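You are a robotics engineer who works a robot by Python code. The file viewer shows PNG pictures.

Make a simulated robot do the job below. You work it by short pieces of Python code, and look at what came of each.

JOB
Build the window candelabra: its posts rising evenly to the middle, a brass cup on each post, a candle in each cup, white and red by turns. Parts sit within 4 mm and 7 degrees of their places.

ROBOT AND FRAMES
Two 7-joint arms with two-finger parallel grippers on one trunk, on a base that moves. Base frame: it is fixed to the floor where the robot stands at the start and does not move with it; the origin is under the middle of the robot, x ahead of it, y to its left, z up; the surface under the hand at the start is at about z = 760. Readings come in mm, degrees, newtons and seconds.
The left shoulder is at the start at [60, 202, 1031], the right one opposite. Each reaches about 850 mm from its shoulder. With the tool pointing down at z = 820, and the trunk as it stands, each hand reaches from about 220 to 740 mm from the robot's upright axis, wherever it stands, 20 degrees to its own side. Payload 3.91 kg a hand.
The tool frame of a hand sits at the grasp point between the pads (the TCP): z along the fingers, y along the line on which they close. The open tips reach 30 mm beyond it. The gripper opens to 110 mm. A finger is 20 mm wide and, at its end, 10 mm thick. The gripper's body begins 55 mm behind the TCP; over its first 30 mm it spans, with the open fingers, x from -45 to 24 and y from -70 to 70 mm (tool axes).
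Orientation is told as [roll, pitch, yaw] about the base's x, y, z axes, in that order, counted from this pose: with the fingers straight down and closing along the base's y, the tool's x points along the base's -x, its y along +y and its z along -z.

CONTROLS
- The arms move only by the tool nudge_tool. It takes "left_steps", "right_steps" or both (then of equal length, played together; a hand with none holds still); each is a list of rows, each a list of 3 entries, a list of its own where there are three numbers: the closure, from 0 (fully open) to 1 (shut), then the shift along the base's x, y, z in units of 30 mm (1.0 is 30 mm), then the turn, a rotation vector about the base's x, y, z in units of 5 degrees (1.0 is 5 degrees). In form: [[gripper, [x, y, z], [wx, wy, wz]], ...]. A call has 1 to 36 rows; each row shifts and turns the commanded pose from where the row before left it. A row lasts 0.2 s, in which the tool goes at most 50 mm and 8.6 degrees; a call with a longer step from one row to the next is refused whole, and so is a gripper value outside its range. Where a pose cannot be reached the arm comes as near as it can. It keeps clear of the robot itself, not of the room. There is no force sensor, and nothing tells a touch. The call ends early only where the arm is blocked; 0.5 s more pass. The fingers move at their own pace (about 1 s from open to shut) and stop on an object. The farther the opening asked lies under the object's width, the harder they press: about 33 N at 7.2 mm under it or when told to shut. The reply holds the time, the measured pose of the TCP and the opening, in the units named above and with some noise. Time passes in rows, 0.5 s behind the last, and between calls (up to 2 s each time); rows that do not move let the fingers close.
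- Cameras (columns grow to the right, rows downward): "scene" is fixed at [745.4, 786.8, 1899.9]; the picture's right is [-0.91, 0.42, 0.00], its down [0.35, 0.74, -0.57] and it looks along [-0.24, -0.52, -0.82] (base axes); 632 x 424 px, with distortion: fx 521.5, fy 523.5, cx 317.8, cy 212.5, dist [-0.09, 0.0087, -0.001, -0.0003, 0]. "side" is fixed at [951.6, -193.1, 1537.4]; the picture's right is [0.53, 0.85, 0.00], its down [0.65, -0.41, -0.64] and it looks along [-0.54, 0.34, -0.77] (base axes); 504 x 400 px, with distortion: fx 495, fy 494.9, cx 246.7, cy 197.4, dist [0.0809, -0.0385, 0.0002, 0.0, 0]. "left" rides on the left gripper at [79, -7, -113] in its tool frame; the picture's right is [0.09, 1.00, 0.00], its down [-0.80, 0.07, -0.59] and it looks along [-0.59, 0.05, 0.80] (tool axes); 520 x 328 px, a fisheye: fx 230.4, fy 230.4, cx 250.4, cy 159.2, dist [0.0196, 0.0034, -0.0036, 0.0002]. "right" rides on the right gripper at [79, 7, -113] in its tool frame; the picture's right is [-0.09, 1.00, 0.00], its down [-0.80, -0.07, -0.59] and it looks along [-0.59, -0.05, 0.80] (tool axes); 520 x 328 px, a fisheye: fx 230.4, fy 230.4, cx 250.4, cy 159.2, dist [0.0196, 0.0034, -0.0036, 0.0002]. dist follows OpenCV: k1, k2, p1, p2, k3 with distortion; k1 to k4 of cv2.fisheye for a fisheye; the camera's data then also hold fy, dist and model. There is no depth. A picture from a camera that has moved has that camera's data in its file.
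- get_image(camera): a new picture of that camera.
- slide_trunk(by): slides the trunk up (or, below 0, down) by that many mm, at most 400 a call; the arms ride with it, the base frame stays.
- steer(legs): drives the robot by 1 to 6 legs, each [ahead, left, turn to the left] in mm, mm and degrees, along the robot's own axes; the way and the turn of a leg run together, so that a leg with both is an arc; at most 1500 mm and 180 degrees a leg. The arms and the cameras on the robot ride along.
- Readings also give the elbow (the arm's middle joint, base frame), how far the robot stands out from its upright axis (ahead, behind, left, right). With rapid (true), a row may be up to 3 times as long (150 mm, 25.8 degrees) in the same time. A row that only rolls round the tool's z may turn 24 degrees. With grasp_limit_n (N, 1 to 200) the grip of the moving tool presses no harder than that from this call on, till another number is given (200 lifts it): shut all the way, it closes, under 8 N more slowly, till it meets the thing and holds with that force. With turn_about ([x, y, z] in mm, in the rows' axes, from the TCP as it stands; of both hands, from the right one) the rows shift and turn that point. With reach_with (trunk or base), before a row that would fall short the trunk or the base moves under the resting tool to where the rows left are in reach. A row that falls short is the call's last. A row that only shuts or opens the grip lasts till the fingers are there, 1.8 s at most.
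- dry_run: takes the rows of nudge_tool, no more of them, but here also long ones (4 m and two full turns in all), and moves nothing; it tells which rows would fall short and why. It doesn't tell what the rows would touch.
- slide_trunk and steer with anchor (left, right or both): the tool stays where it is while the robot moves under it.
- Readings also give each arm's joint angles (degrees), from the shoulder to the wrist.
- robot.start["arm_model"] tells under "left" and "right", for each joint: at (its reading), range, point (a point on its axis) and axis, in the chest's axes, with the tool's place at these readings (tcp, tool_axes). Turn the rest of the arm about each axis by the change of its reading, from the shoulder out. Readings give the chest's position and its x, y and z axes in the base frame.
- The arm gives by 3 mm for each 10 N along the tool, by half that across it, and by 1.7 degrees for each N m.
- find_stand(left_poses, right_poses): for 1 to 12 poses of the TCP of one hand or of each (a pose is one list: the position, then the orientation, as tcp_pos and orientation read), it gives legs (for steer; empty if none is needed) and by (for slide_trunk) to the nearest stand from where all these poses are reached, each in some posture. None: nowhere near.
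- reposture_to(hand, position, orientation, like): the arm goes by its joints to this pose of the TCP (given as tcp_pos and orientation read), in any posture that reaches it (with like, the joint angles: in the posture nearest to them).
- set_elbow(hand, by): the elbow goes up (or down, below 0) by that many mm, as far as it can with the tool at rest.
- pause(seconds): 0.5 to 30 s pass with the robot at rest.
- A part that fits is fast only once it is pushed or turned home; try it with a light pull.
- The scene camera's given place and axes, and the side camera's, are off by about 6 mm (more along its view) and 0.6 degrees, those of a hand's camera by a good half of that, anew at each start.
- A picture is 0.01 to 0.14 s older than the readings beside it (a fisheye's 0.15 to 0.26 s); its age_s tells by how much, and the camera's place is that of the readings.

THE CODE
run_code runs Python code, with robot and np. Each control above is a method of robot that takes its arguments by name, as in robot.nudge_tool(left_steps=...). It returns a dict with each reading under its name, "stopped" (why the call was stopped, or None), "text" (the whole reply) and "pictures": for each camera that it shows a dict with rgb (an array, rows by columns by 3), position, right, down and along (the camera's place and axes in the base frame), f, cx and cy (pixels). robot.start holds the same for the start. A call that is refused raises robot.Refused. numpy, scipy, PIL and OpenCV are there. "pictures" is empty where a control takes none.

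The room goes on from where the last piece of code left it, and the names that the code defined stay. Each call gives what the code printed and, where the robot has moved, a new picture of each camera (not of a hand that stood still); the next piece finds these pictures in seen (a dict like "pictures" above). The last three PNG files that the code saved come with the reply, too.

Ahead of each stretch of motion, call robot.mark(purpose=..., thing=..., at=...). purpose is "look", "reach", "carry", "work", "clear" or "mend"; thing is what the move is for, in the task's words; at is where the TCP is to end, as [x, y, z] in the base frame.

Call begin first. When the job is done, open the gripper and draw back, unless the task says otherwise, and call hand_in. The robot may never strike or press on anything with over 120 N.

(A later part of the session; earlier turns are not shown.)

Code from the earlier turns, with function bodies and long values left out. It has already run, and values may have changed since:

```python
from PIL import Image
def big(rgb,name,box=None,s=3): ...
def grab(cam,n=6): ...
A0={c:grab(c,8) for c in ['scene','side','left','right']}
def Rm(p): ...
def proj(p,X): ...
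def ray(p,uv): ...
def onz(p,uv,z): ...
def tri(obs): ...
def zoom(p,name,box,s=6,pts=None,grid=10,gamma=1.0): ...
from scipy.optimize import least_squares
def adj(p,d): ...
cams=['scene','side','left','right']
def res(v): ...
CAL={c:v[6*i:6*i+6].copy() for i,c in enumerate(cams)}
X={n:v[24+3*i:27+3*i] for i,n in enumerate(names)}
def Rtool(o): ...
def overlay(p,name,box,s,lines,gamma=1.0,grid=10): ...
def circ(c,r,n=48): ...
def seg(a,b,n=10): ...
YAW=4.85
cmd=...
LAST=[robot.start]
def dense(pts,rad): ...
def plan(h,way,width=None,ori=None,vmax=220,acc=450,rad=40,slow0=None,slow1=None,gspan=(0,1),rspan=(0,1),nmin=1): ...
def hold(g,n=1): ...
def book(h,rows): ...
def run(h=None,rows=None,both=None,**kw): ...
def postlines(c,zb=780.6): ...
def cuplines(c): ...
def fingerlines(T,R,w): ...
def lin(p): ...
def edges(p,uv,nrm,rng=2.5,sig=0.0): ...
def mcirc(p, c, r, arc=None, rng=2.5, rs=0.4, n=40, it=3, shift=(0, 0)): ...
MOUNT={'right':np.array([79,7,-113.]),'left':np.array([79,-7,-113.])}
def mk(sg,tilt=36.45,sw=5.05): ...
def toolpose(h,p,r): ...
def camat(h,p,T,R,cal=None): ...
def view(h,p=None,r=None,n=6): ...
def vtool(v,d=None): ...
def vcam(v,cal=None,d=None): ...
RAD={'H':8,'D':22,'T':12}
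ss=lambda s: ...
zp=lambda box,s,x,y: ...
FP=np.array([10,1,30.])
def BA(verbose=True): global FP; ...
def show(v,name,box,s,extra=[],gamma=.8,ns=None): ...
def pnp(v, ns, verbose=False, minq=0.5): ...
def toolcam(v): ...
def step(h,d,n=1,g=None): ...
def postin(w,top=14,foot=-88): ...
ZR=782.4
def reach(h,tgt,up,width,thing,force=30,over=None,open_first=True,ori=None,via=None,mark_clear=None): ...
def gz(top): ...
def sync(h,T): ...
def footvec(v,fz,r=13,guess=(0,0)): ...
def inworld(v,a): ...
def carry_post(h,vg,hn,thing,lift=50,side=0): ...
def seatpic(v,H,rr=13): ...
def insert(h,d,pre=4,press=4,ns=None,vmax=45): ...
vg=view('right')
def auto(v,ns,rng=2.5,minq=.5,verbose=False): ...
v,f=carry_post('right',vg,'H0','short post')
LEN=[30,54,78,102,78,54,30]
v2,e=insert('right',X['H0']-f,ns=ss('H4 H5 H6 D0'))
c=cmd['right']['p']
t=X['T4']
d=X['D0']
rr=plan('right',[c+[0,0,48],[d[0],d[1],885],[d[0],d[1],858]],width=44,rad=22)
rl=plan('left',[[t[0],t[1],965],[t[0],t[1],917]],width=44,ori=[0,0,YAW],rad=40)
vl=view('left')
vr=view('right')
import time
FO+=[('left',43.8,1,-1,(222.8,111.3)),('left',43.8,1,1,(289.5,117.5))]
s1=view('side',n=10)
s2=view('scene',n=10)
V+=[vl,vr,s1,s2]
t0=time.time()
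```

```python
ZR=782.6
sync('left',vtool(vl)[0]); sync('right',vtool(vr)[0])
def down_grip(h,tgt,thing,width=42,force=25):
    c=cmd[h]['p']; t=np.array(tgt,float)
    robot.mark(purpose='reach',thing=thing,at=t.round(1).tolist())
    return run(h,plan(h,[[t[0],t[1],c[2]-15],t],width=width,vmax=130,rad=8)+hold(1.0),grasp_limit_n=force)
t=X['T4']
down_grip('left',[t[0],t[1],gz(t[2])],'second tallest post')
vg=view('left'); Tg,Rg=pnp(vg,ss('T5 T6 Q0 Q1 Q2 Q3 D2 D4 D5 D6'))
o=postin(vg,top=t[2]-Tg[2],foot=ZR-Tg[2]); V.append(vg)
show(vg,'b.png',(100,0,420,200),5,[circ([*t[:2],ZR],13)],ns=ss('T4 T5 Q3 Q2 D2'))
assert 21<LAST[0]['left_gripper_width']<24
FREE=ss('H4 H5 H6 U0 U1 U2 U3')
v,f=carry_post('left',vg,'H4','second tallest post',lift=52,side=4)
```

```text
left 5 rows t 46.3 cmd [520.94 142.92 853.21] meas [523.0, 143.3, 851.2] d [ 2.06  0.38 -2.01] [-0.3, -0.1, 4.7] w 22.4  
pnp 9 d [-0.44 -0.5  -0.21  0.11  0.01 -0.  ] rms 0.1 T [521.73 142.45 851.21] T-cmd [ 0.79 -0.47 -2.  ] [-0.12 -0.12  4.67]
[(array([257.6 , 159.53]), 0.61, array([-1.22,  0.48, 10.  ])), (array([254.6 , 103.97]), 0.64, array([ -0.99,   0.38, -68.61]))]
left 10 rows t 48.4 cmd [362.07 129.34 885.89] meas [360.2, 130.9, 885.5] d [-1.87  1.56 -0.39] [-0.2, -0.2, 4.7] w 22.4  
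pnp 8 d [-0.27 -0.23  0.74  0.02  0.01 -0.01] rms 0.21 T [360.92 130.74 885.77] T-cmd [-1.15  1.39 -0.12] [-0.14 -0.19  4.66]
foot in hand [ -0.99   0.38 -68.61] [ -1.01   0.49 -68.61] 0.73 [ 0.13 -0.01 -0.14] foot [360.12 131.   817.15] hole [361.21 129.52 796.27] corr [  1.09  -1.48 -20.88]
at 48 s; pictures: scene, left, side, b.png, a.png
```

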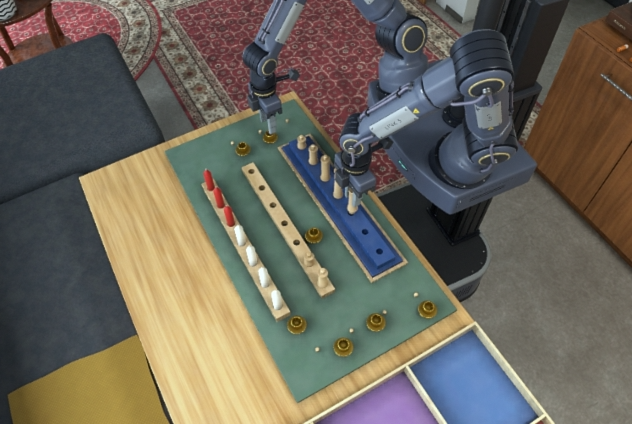

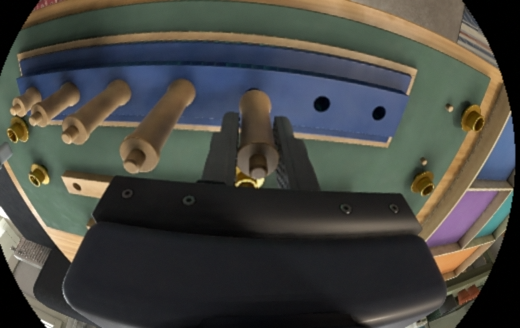

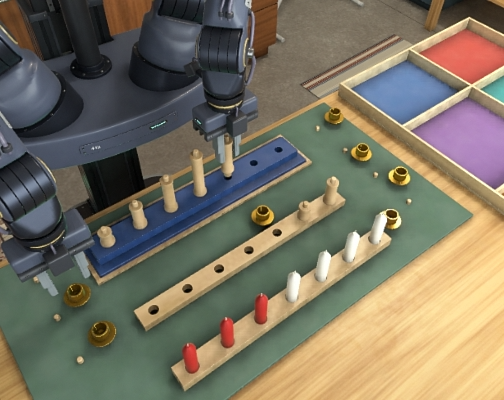

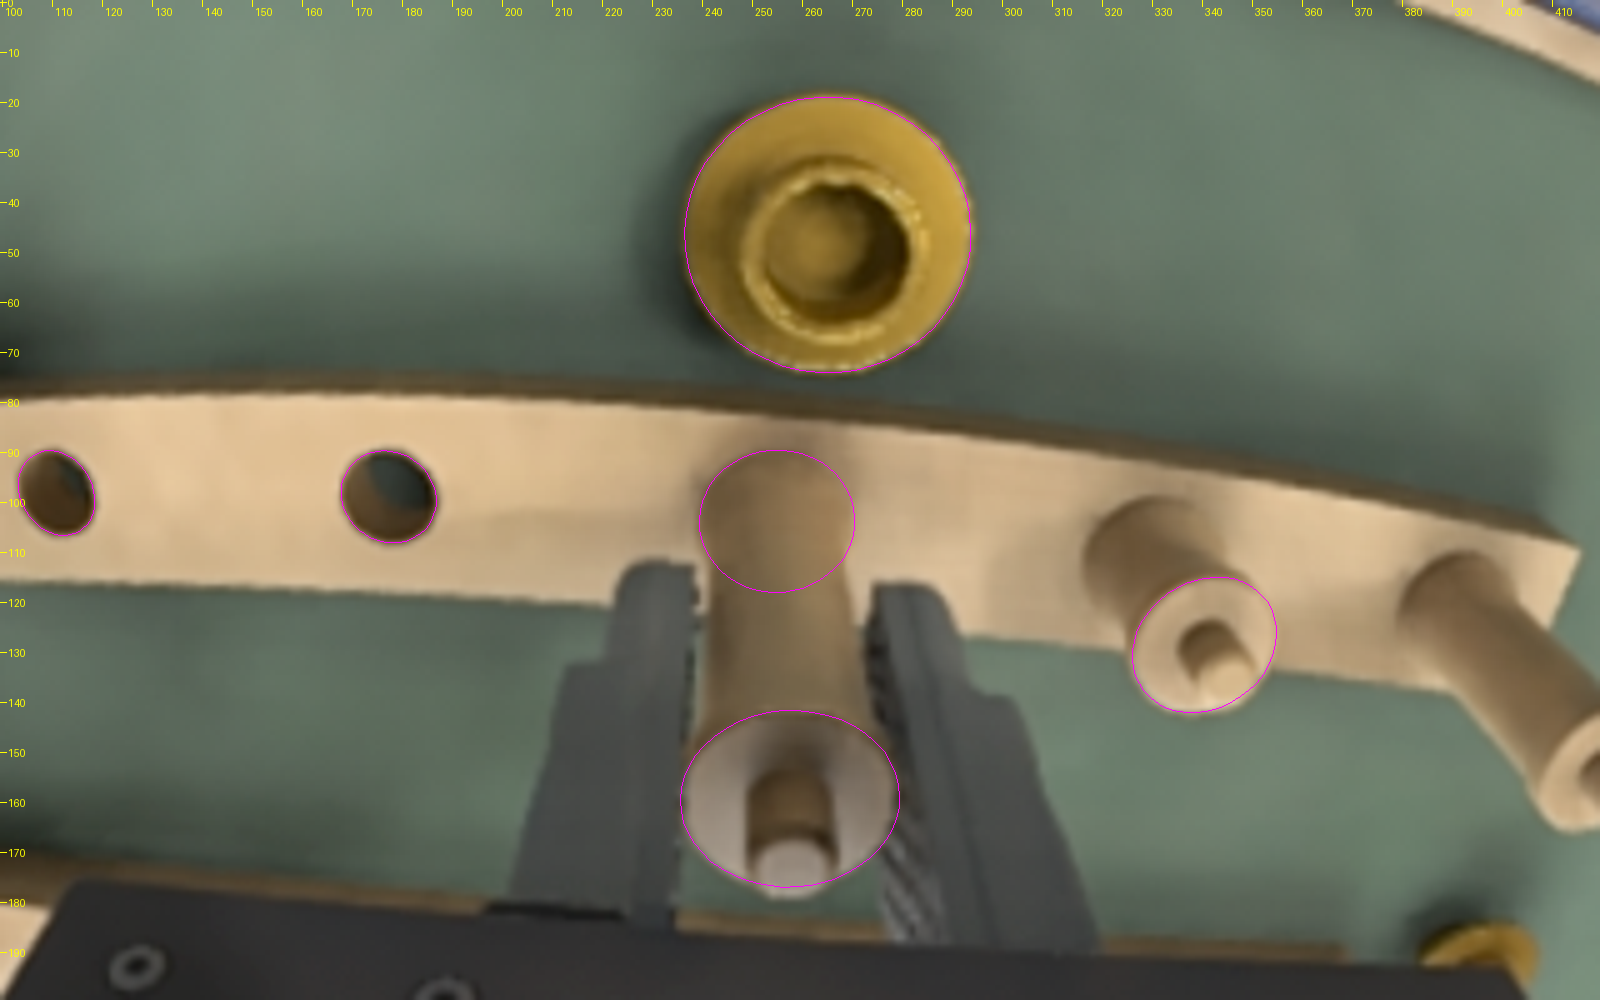

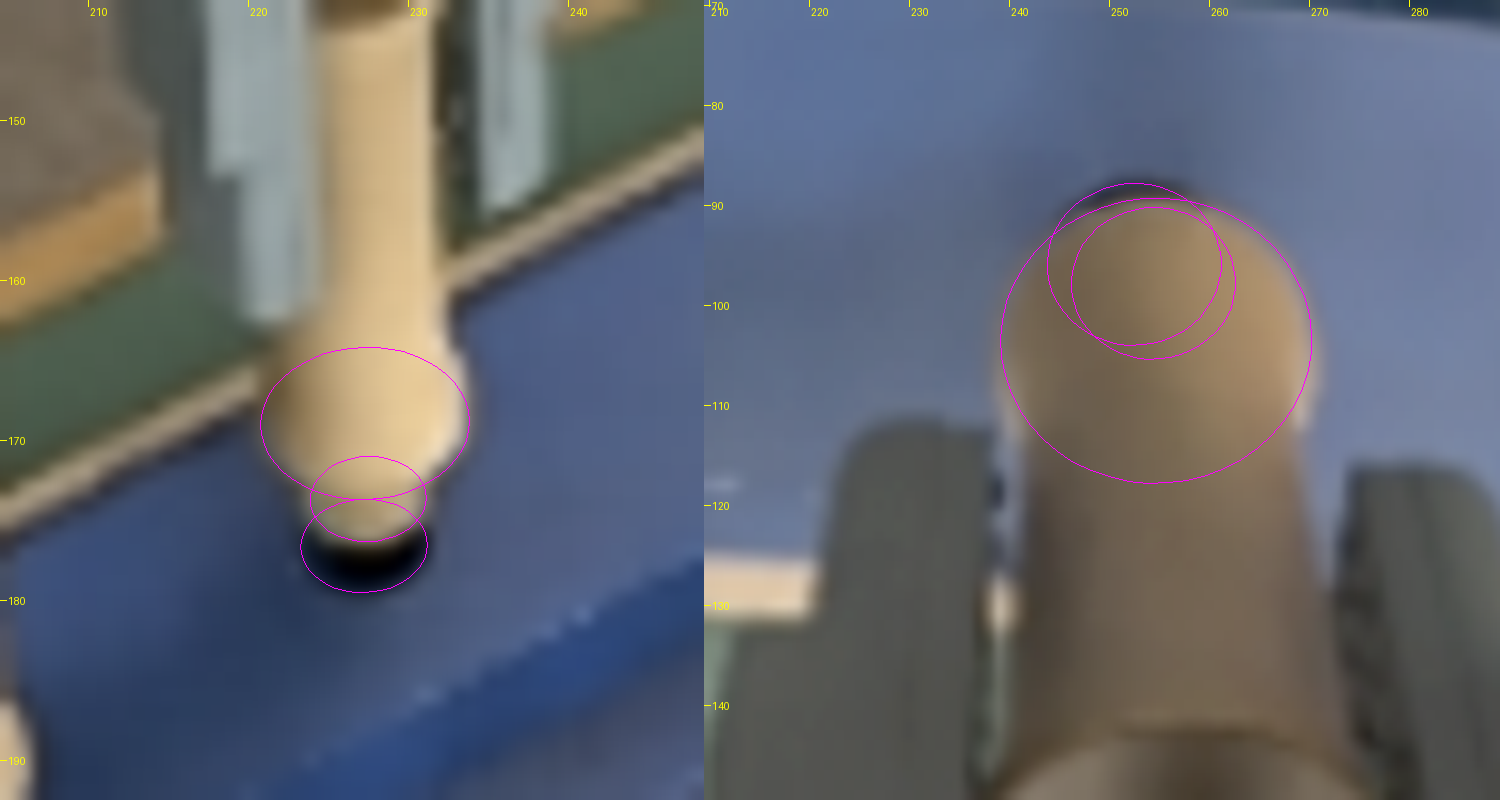

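```python
V.append(v)
v2,e=insert('left',X['H4']-f,ns=ss('H5 H6 U0 U1 U2 U3 D3 D4'),press=3); postin(v2,10,-68.61); seatpic(v2,X['H4']); Image.open('a.png').save('c.png')
assert e[2]<1.5
t=X['T6']
r=reach('left',[t[0]-.7,t[1],gz(t[2])],60,42,'third tallest post',over=895,mark_clear='second tallest post',force=25)
vg=view('left'); Tg,Rg=pnp(vg,ss('T5 Q1 Q2 Q3 D2 D4 D5 D6'))
postin(vg,top=t[2]-Tg[2],foot=ZR-Tg[2]); V.append(vg)
show(vg,'b.png',(100,0,420,200),5,[circ([*t[:2],ZR],13)],ns=ss('T6 T5 Q4 Q3 D2 D4 D5 D6'))
assert 21<LAST[0]['left_gripper_width']<24
FREE=ss('H5 H6 U1 U2 U3')
v,f=carry_post('left',vg,'H5','third tallest post',lift=56,side=12)
```

```text
left 6 rows t 49.9 cmd [362.01 129.26 864.39] meas [363.4, 129.8, 865.7] d [1.39 0.54 1.31] [-0.2, -0.2, 4.7] w 22.4  
pnp 6 d [-0.12 -0.29 -0.39 -0.01 -0.02 -0.03] rms 0.2 T [363.41 129.44 864.23] T-cmd [ 1.4   0.18 -0.16] [-0.16 -0.21  4.65]
TCP - expected seat [ 1.4   0.18 -0.66]
[(array([257.5 , 159.63]), 0.6, array([-1.15,  0.44, 10.  ])), (array([254.88, 103.2 ]), 0.56, array([ -1.71,   0.55, -68.61]))]
left 1 rows t 50.7 cmd [362.01 129.26 864.39] meas [362.0, 128.8, 864.8] d [-0.01 -0.46  0.41] [-0.3, -0.2, 4.7] w 42.4  
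left 11 rows t 54.4 cmd [509.11 274.26 829.4 ] meas [509.8, 274.8, 829.8] d [0.69 0.54 0.4 ] [-0.4, -0.1, 4.7] w 22.5  
pnp 6 d [-0.05 -0.89 -0.56  0.1  -0.01  0.  ] rms 0.14 T [510.5  273.05 829.08] T-cmd [ 1.4  -1.21 -0.31] [-0.24 -0.11  4.68]
[(array([257.19, 156.59]), 0.54, array([-1.96,  0.22,  8.31])), (array([256.51, 114.83]), 0.67, array([ -1.41,   1.35, -46.48]))]
left 11 rows t 56.7 cmd [357.01 194.46 863.81] meas [355.0, 196.1, 863.7] d [-2.01  1.64 -0.11] [0.0, 0.0, 4.6] w 22.5  
pnp 3 d [ 0.02 -0.01  0.34  0.01 -0.   -0.  ] rms 0.03 T [355.67 195.33 863.75] T-cmd [-1.35  0.86 -0.06] [ 0.05 -0.01  4.64]
foot in hand [ -1.41   1.35 -46.48] [ -1.14   0.95 -46.48] 0.48 [-0.56  0.28 -0.02] foot [354.46 196.22 817.26] hole [355.6  195.5  796.32] corr [  1.14  -0.72 -20.95]
at 57 s; pictures: scene, left, side, c.png, b.png, a.png
```

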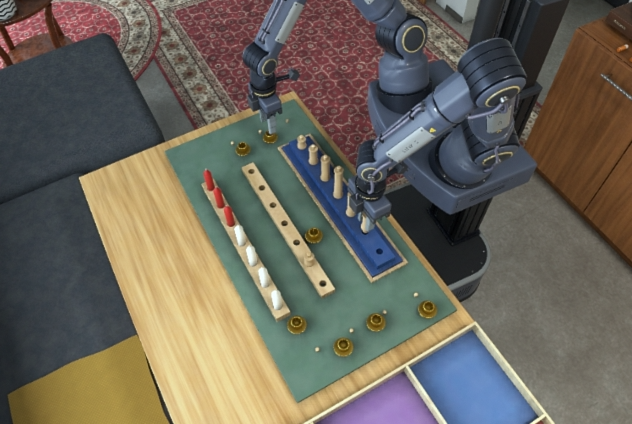

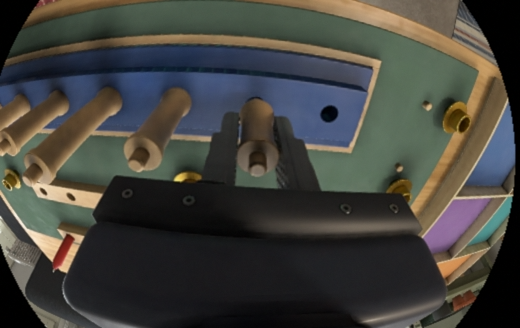

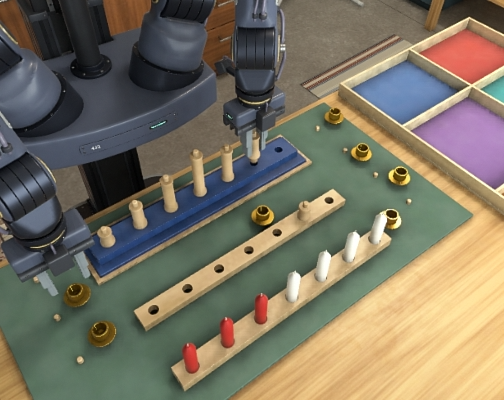

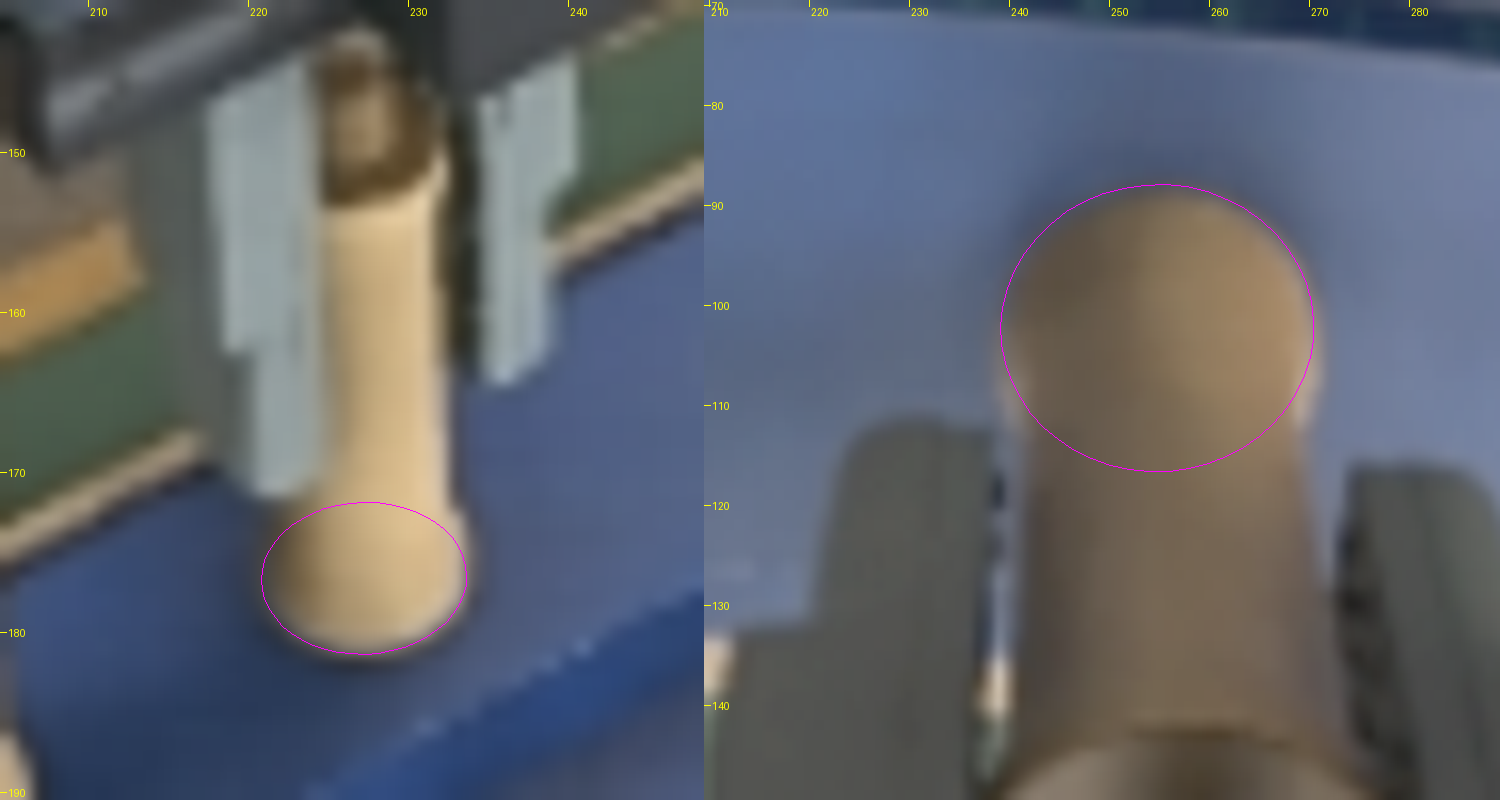

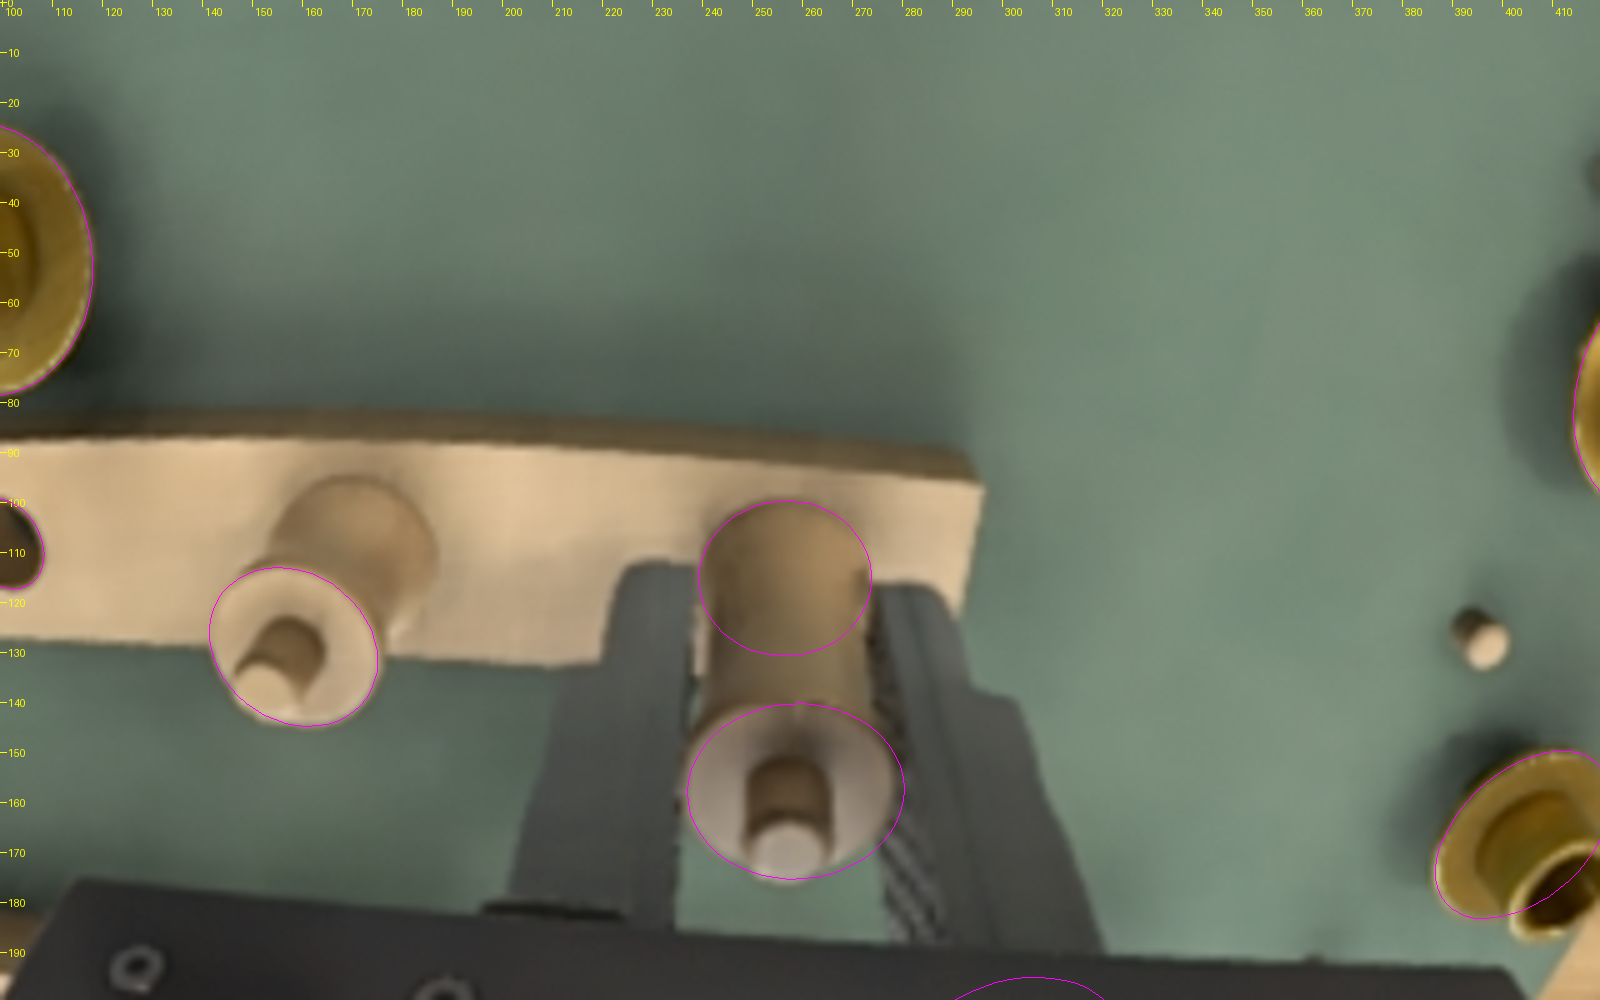

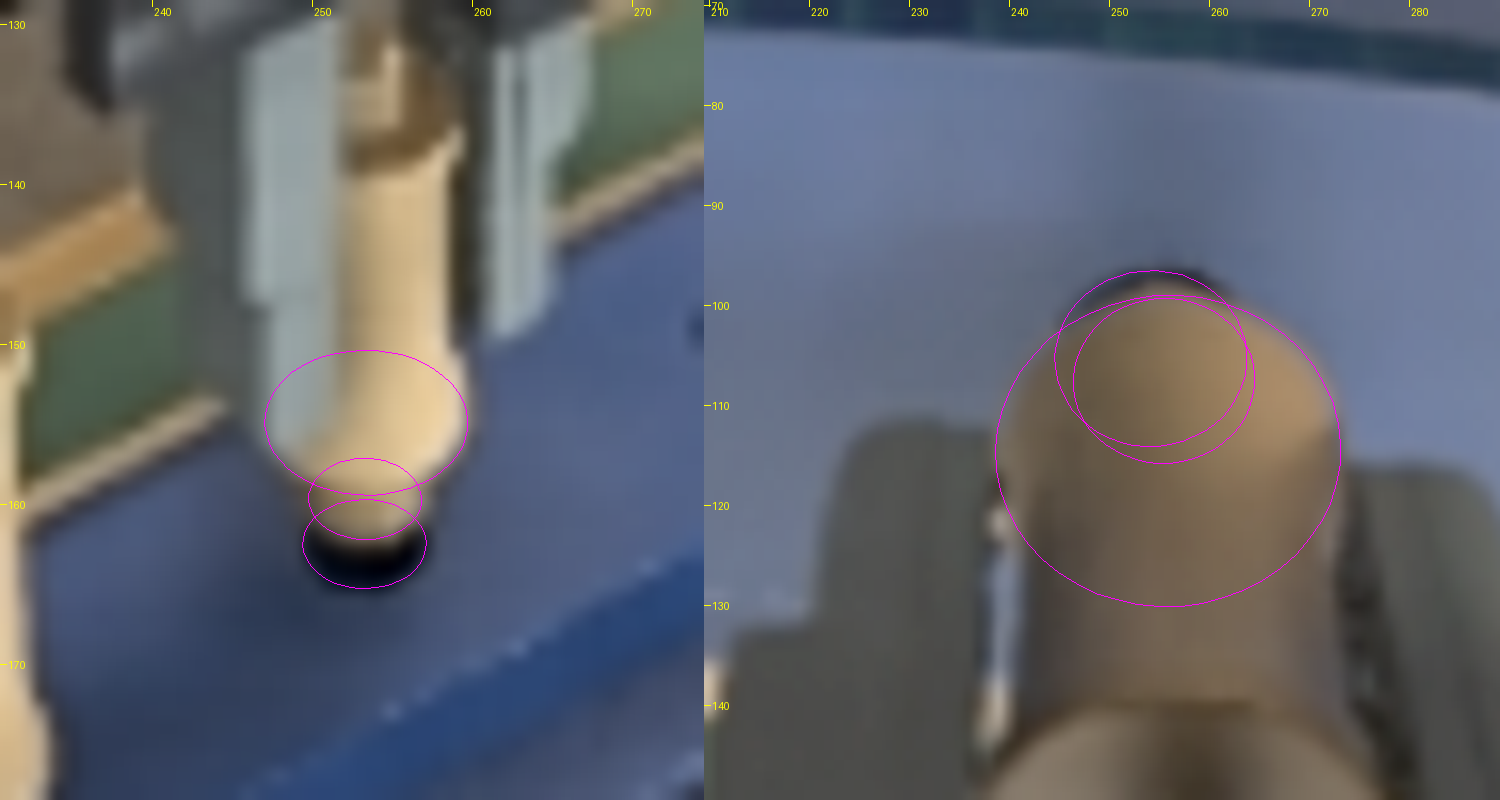

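```python
V.append(v)
v2,e=insert('left',X['H5']-f+[-.5,0,0],ns=ss('H6 U1 U2 U3 U4 D3 D4'),press=3); postin(v2,8.31,-46.48); seatpic(v2,X['H5']); Image.open('a.png').save('c.png')
assert e[2]<1.5
t=X['T5']
r=reach('left',[t[0]-.7,t[1]+.3,gz(t[2])],60,42,'short post',over=885,mark_clear='third tallest post',force=25)
vg=view('left'); Tg,Rg=pnp(vg,ss('Q1 Q2 Q3 D2 D4 D5 D6'))
auto(vg,ss('Q4 Q6'),verbose=True)
postin(vg,top=t[2]-Tg[2],foot=ZR-Tg[2]); V.append(vg)
show(vg,'b.png',(100,0,420,200),5,[circ([*t[:2],ZR],13)],ns=ss('Q6 T5 Q4 Q3 D2 D4 D5 D6'))
assert 21<LAST[0]['left_gripper_width']<24
FREE=ss('H6 U2 U3 U4 U5')
v,f=carry_post('left',vg,'H6','short post',lift=52,side=0)
```

```text
left 6 rows t 58.1 cmd [356.31 194.6  842.3 ] meas [357.4, 194.7, 841.8] d [ 1.09  0.1  -0.5 ] [-0.1, 0.0, 4.5] w 22.5  
pnp 2 d [-0.85  0.01 -0.11 -0.    0.    0.01] rms 0.04 T [357.07 194.73 842.49] T-cmd [0.76 0.12 0.19] [-0.07 -0.01  4.58]
TCP - expected seat [ 0.76  0.12 -0.31]
[(array([257.31, 156.82]), 0.58, array([-1.82,  0.3 ,  8.31])), (array([255.58, 115.18]), 0.49, array([ -1.05,   0.68, -46.48]))]
left 1 rows t 58.9 cmd [356.31 194.6  842.3 ] meas [356.8, 195.0, 841.7] d [ 0.49  0.4  -0.6 ] [-0.2, -0.1, 4.5] w 42.4  
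left 10 rows t 62.3 cmd [514.5  208.96 823.6 ] meas [514.5, 211.1, 824.5] d [0.   2.14 0.9 ] [-0.2, -0.1, 4.5] w 22.4  
pnp 6 d [0.69 0.2  0.16 0.06 0.01 0.06] rms 0.12 T [515.7  210.33 824.42] T-cmd [1.2  1.37 0.82] [-0.13 -0.1   4.66]
Q4 [165.3  112.57] [-0.3   0.09  0.25] 0.94
Q6 [336.77 126.44] [0.47 0.16 0.11] 0.92
[(array([256.35, 140.22]), 0.52, array([ -0.45,   0.41, -11.33])), (array([254.58, 118.39]), 0.51, array([ -0.56,  -0.11, -41.82]))]
left 10 rows t 64.4 cmd [350.54 261.54 859.22] meas [348.3, 263.0, 859.1] d [-2.24  1.46 -0.12] [-0.3, -0.1, 4.8] w 22.4  
pnp 3 d [-0.11 -1.11 -0.72 -0.01 -0.02 -0.21] rms 0.24 T [348.05 262.05 857.56] T-cmd [-2.49  0.5  -1.66] [-0.22 -0.09  4.54]
foot in hand [ -0.56  -0.11 -41.82] [ -0.43  -0.15 -41.82] 0.54 [-0.07  0.16 -0.26] foot [347.71 261.71 815.74] hole [350.06 261.29 796.4 ] corr [  2.35  -0.42 -19.34]
at 64 s; pictures: scene, left, side, c.png, b.png, a.png
```

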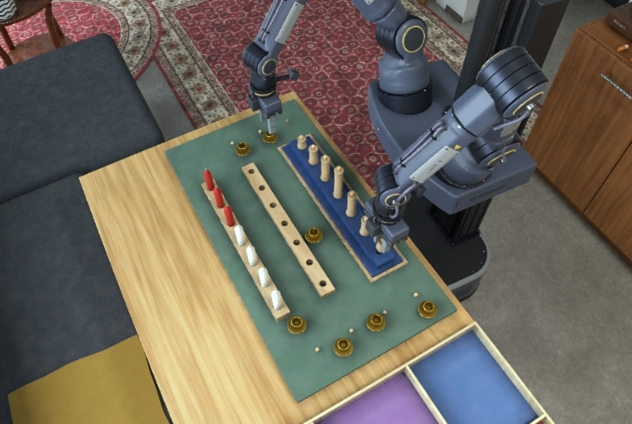

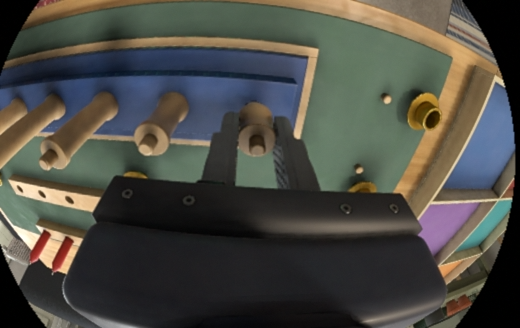

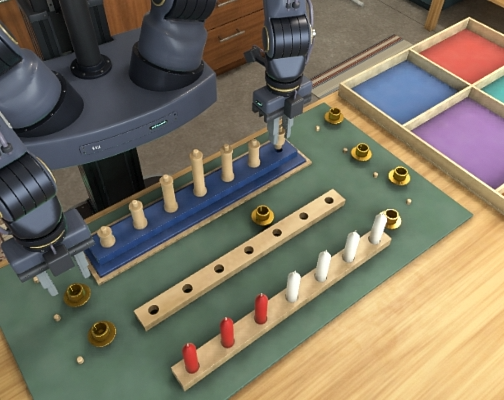

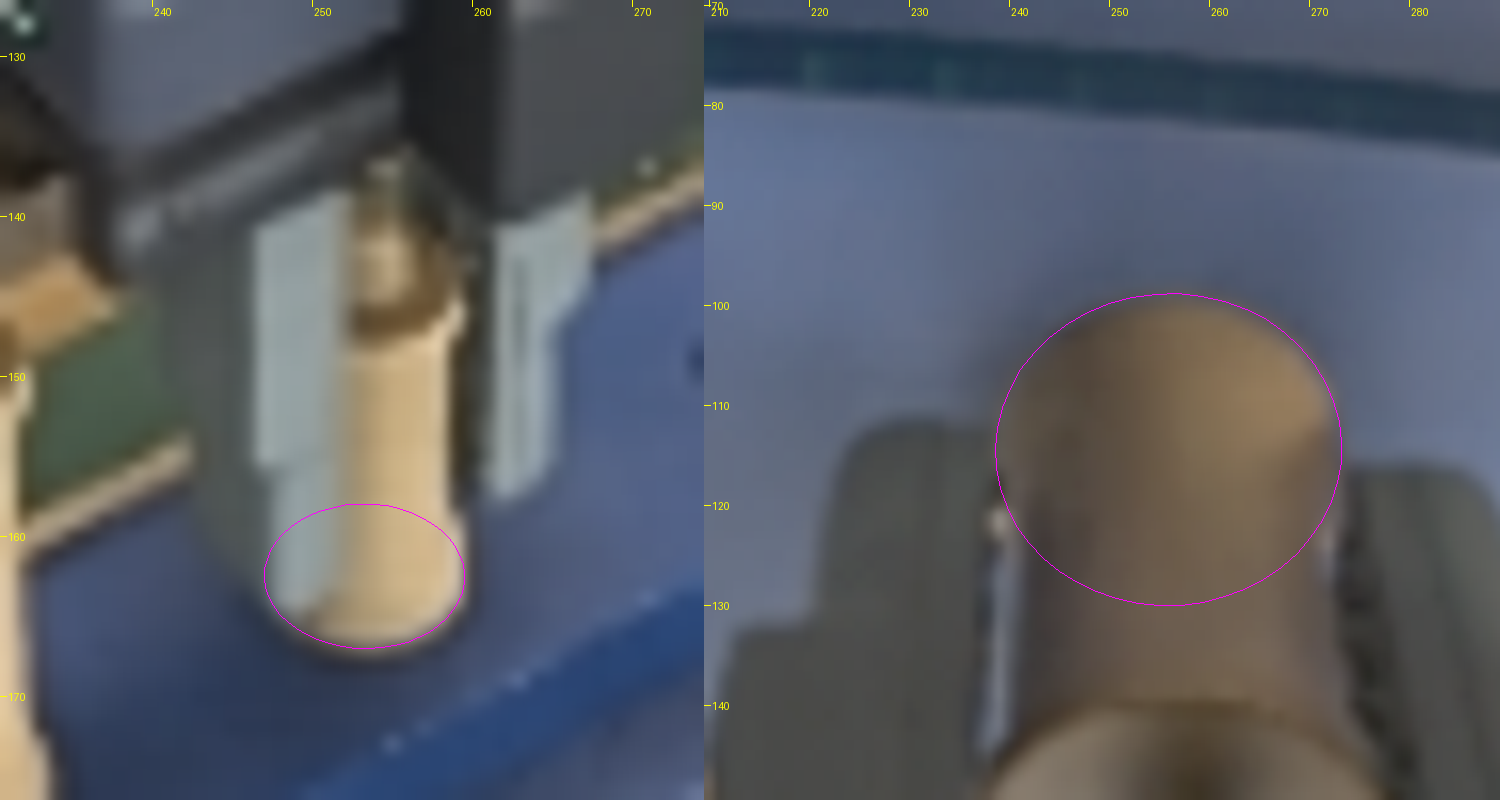

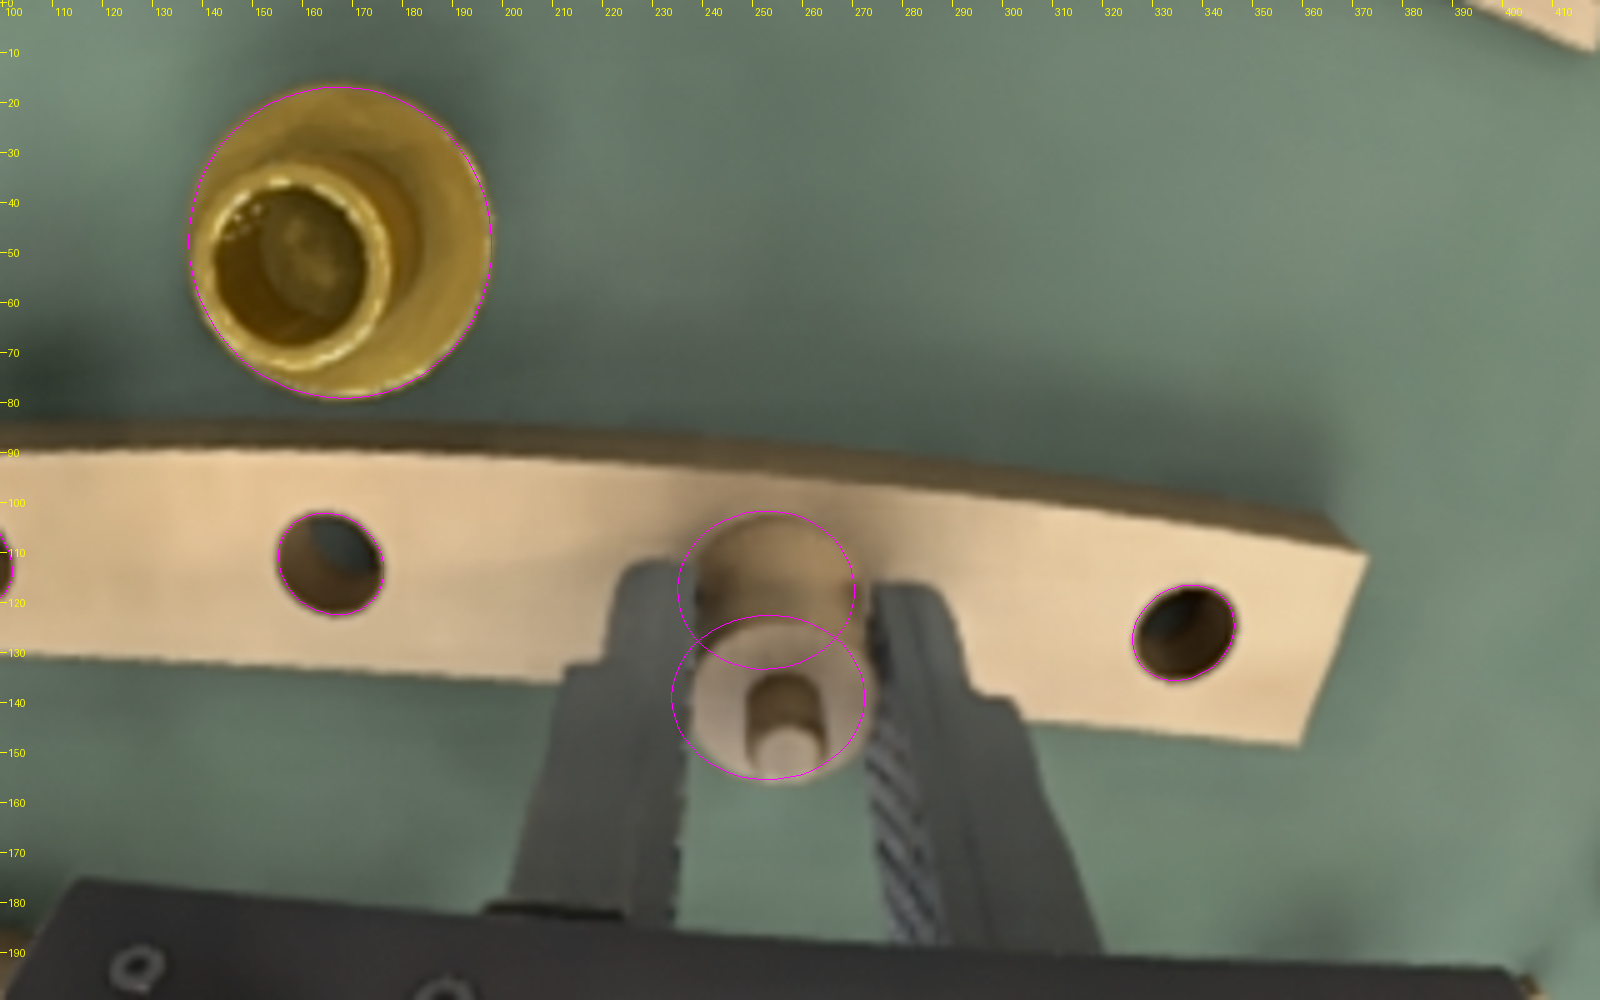

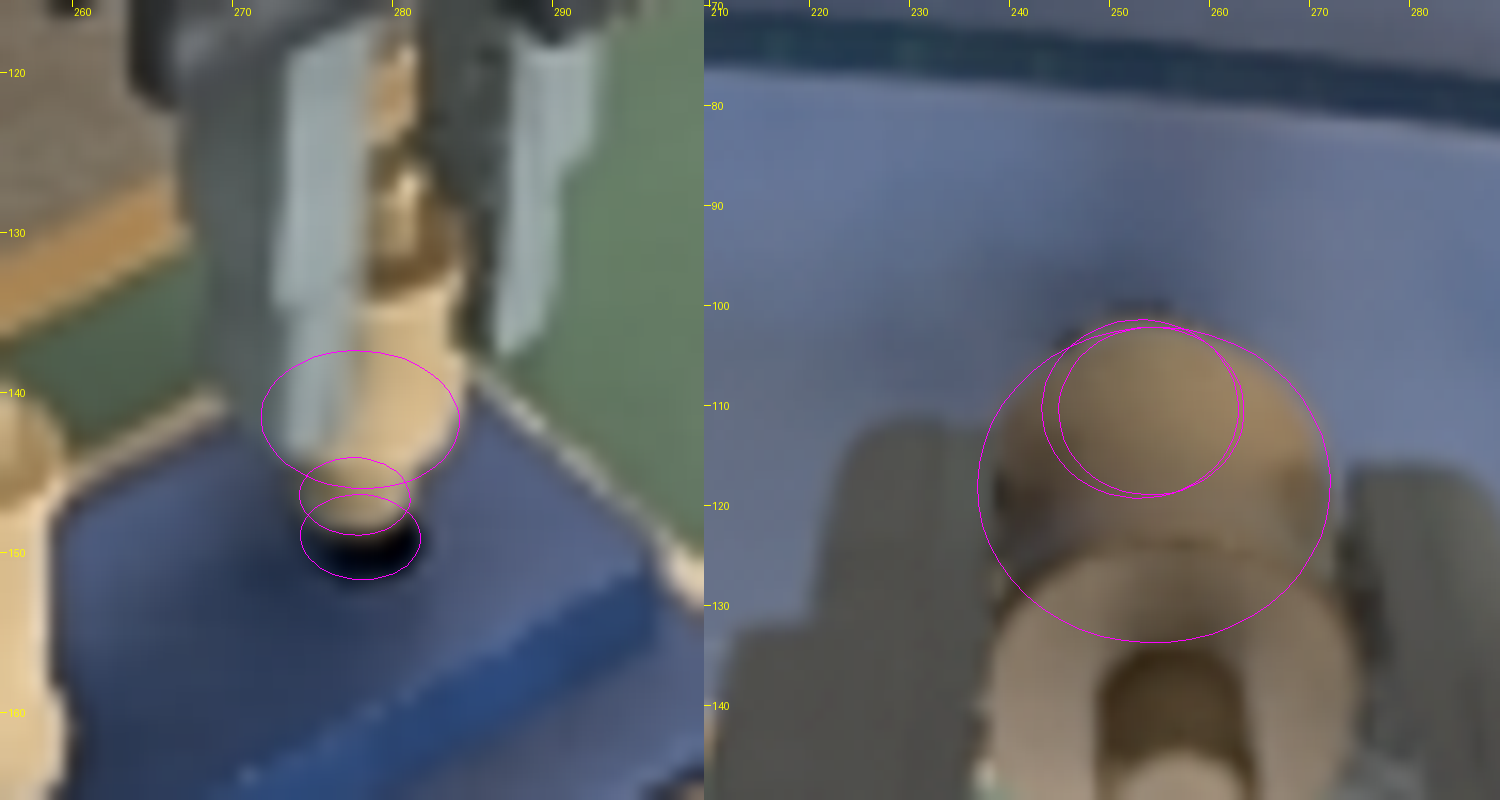

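```python
from scipy.sparse import lil_matrix
def BA(verbose=True,groups='HUQ'):
    global FP
    ns=sorted({n for v in V for n in v['obs']}); hv=[v for v in V if v['h'] in MOUNT]
    o1=27;o2=o1+6*len(hv); idx={n:i for i,n in enumerate(ns)}
    pre=[([idx[n] for n in v['obs']],np.array([o[0] for o in v['obs'].values()]),np.array([o[1] for o in v['obs'].values()])) for v in V]
    P00=np.array([X[n] for n in ns])
    def blocks(z,dep=False):
        cal={c:z[6*i:6*i+6] for i,c in enumerate(cams)}; P=z[o2:].reshape(-1,3); fp=z[24:27]; out=[];k=0; D=[]
        ci=lambda h:list(range(6*cams.index(h),6*cams.index(h)+6)); pi=lambda i:list(range(o2+3*i,o2+3*i+3))
        for v,(ii,uv,sd) in zip(V,pre):
            d=None; dd=[]
            if v['h'] in MOUNT:
                dd=list(range(o1+6*k,o1+6*k+6)); d=z[dd];k+=1; out.append(d/[.6,.6,.6,.08,.08,.08])
                if dep: D+=[[j] for j in dd]
            if len(ii):
                out.append(((proj(vcam(v,cal[v['h']],d),P[ii])-uv)/sd[:,None]).ravel())
                if dep:
                    for i in ii: D+=[ci(v['h'])+dd+pi(i)]*2
        for i,c in enumerate(cams):
            out.append(cal[c]/([4,4,7,.4,.4,.4] if i<2 else [2,2,3,.25,.25,.25]))
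            if dep: D+=[[j] for j in ci(c)]
        for h in MOUNT:
            q=camat(h,A0[h],np.zeros(3),np.eye(3),cal[h]); F=[f for f in FO if f[0]==h]
            e=proj(q,[[sx*fp[0],sy*(w/2+fp[1]),fp[2]] for _,w,sx,sy,_ in F])-np.array([f[4] for f in F])
            out.append((e/np.array([[.5,.6 if f[2]>0 else 1.2] for f in F])).ravel())
            if dep: D+=[ci(h)+[24,25,26]]*e.size
        out.append((fp-[10,0,30])/[.4,1.5,1.])
        if dep: D+=[[24],[25],[26]]
        for g in 'HGMCRKDQ':
            I=[idx[n] for n in ns if n[0]==g]
            for a,b in zip(I,I[1:]+I[:1]):
                out.append([(P[a,2]-P[b,2])/(.2 if g in 'HDQ' else .5)])
                if dep: D.append([o2+3*a+2,o2+3*b+2])
        for i in range(7):
            a,b='C%d'%i,'D%d'%i
            if a in idx and b in idx:
                out.append((P[idx[a],:2]-P[idx[b],:2])/.1)
                if dep: D+=[pi(idx[a])+pi(idx[b])]*2
            a,b='U%d'%i,'H%d'%i
            if a in idx:
                out.append((P[idx[a]]-P[idx[b]]-[0,0,LEN[i]+.3])/[.8,.8,.25])
                if dep: D+=[pi(idx[a])+pi(idx[b])]*3
        out.append(((P-P00)/30).ravel())
        if dep: D+=[[j] for j in range(o2,len(z))]; return D
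        return np.concatenate(out)
    z0=np.concatenate([CAL[c] for c in cams]+[FP]+[v['d'] for v in hv]+[P00.ravel()])
    D=blocks(z0,True); S=lil_matrix((len(D),len(z0)))
    for i,d in enumerate(D): S[i,d]=1
    from scipy.optimize._numdiff import approx_derivative, group_columns
    G=group_columns(S.tocsr())
    jac=lambda z:approx_derivative(blocks,z,method='2-point',abs_step=1e-4,sparsity=(S.tocsr(),G)).toarray()
    s=least_squares(blocks,z0,jac=jac,loss='soft_l1',max_nfev=12); z=s.x
    for i,c in enumerate(cams): CAL[c]=z[6*i:6*i+6].copy()
    FP=z[24:27].copy()
    for k,v in enumerate(hv): v['d']=z[o1+6*k:o1+6*k+6].copy()
    for n in ns: X[n]=z[o2:].reshape(-1,3)[idx[n]].copy()
    if verbose:
        print(CAL,'FP',FP,'cost',round(s.cost,1),len(s.fun))
        for g in groups: print('  '.join(n+' '+str(X[n]) for n in ns if n[0]==g))
s1=view('side',n=10); s2=view('scene',n=10)
auto(s1,ss('Q0 Q1 Q2 Q3 Q4 Q5 Q6 U0 U1 U2 U3 U4 U5'),minq=.42); auto(s2,ss('Q0 Q1 Q2 Q3 Q4 Q5 Q6 U0 U1 U2 U3 U4 U5'),minq=.42)
auto(v,ss('U3 U4 U5 Q2 Q3 D3'),verbose=True,minq=.42)
v['obs']['G3']=(mcirc(vcam(v),X['G3'],4.5)[0],.4)
V+=[s1,s2,v]; t0=time.time(); BA(); print(time.time()-t0,list(s1['obs']),list(s2['obs']))
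T,R=vtool(v); a2,q,x=footvec(v,-41.82); f=inworld(v,a2); print(T,v['d'],a2,f,X['H6']-f)
L=[circ(f,13),circ(f-[0,0,15],7.5),circ(X['H6'],8)]
overlay(vcam(v),'a.png',(225,85,285,140),16,L,gamma=.6)
show(v,'b.png',(0,40,460,240),3,ns=ss('U3 U4 U5 Q2 Q3 D3 D4 D2'))
```

```text
U4 [ 52.94 154.76] [ 0.12 -0.01 -0.03] 0.58
U5 [150.52 139.82] [-0.09  0.14 -0.09] 0.71
Q2 [ 68.9  199.58] [-0.16 -0.27 -0.1 ] 0.95
Q3 [102.4  205.56] [-0.3  -0.47  0.11] 0.12
D3 [423.04 111.62] [ 0.32 -0.46 -0.05] 0.62
{'scene': array([-0.94,  0.31, -5.93,  0.34,  0.49, -0.3 ]), 'side': array([ 0.31,  2.86, -3.6 , -0.21,  0.11,  0.24]), 'left': array([-4.37,  1.84,  3.56, -0.16, -0.42,  0.07]), 'right': array([ 0.9 ,  0.24,  2.25,  0.25, -0.01, -0.07])} FP [ 9.68  0.89 29.92] cost 93.9 1072
H0 [ 383.22 -133.67  796.5 ]  H1 [377.65 -67.86 796.52]  H2 [372.17  -2.01 796.54]  H3 [366.6   63.84 796.47]  H4 [361.12 129.7  796.4 ]  H5 [355.52 195.69 796.46]  H6 [349.99 261.49 796.52]
U0 [ 383.71 -134.06  826.69]  U1 [377.25 -68.22 850.79]  U2 [372.02  -2.02 874.86]  U3 [366.48  63.62 898.77]  U4 [361.16 129.71 874.7 ]  U5 [355.52 195.48 850.91]
Q0 [ 542.76 -120.62  782.68]  Q1 [537.17 -54.7  782.72]  Q2 [531.66  11.12 782.7 ]  Q3 [526.14  77.   782.65]  Q4 [520.67 142.89 782.6 ]  Q5 [515.13 208.57 782.61]  Q6 [509.57 274.68 782.6 ]
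2.5148861408233643 ['Q0', 'Q1', 'Q2', 'Q3', 'Q4', 'Q5', 'Q6', 'U0', 'U1', 'U2', 'U3', 'U5'] ['Q0', 'Q1', 'Q2', 'Q3', 'Q4', 'Q5', 'Q6', 'U0', 'U1', 'U2', 'U3', 'U4']
[348.24 262.11 857.78] [ 0.09 -1.05 -0.51 -0.01 -0.02 -0.13] [ -0.5   -0.2  -41.82] [347.84 261.71 815.96] [  2.14  -0.22 -19.43]
at 64 s; pictures: a.png, b.png
```

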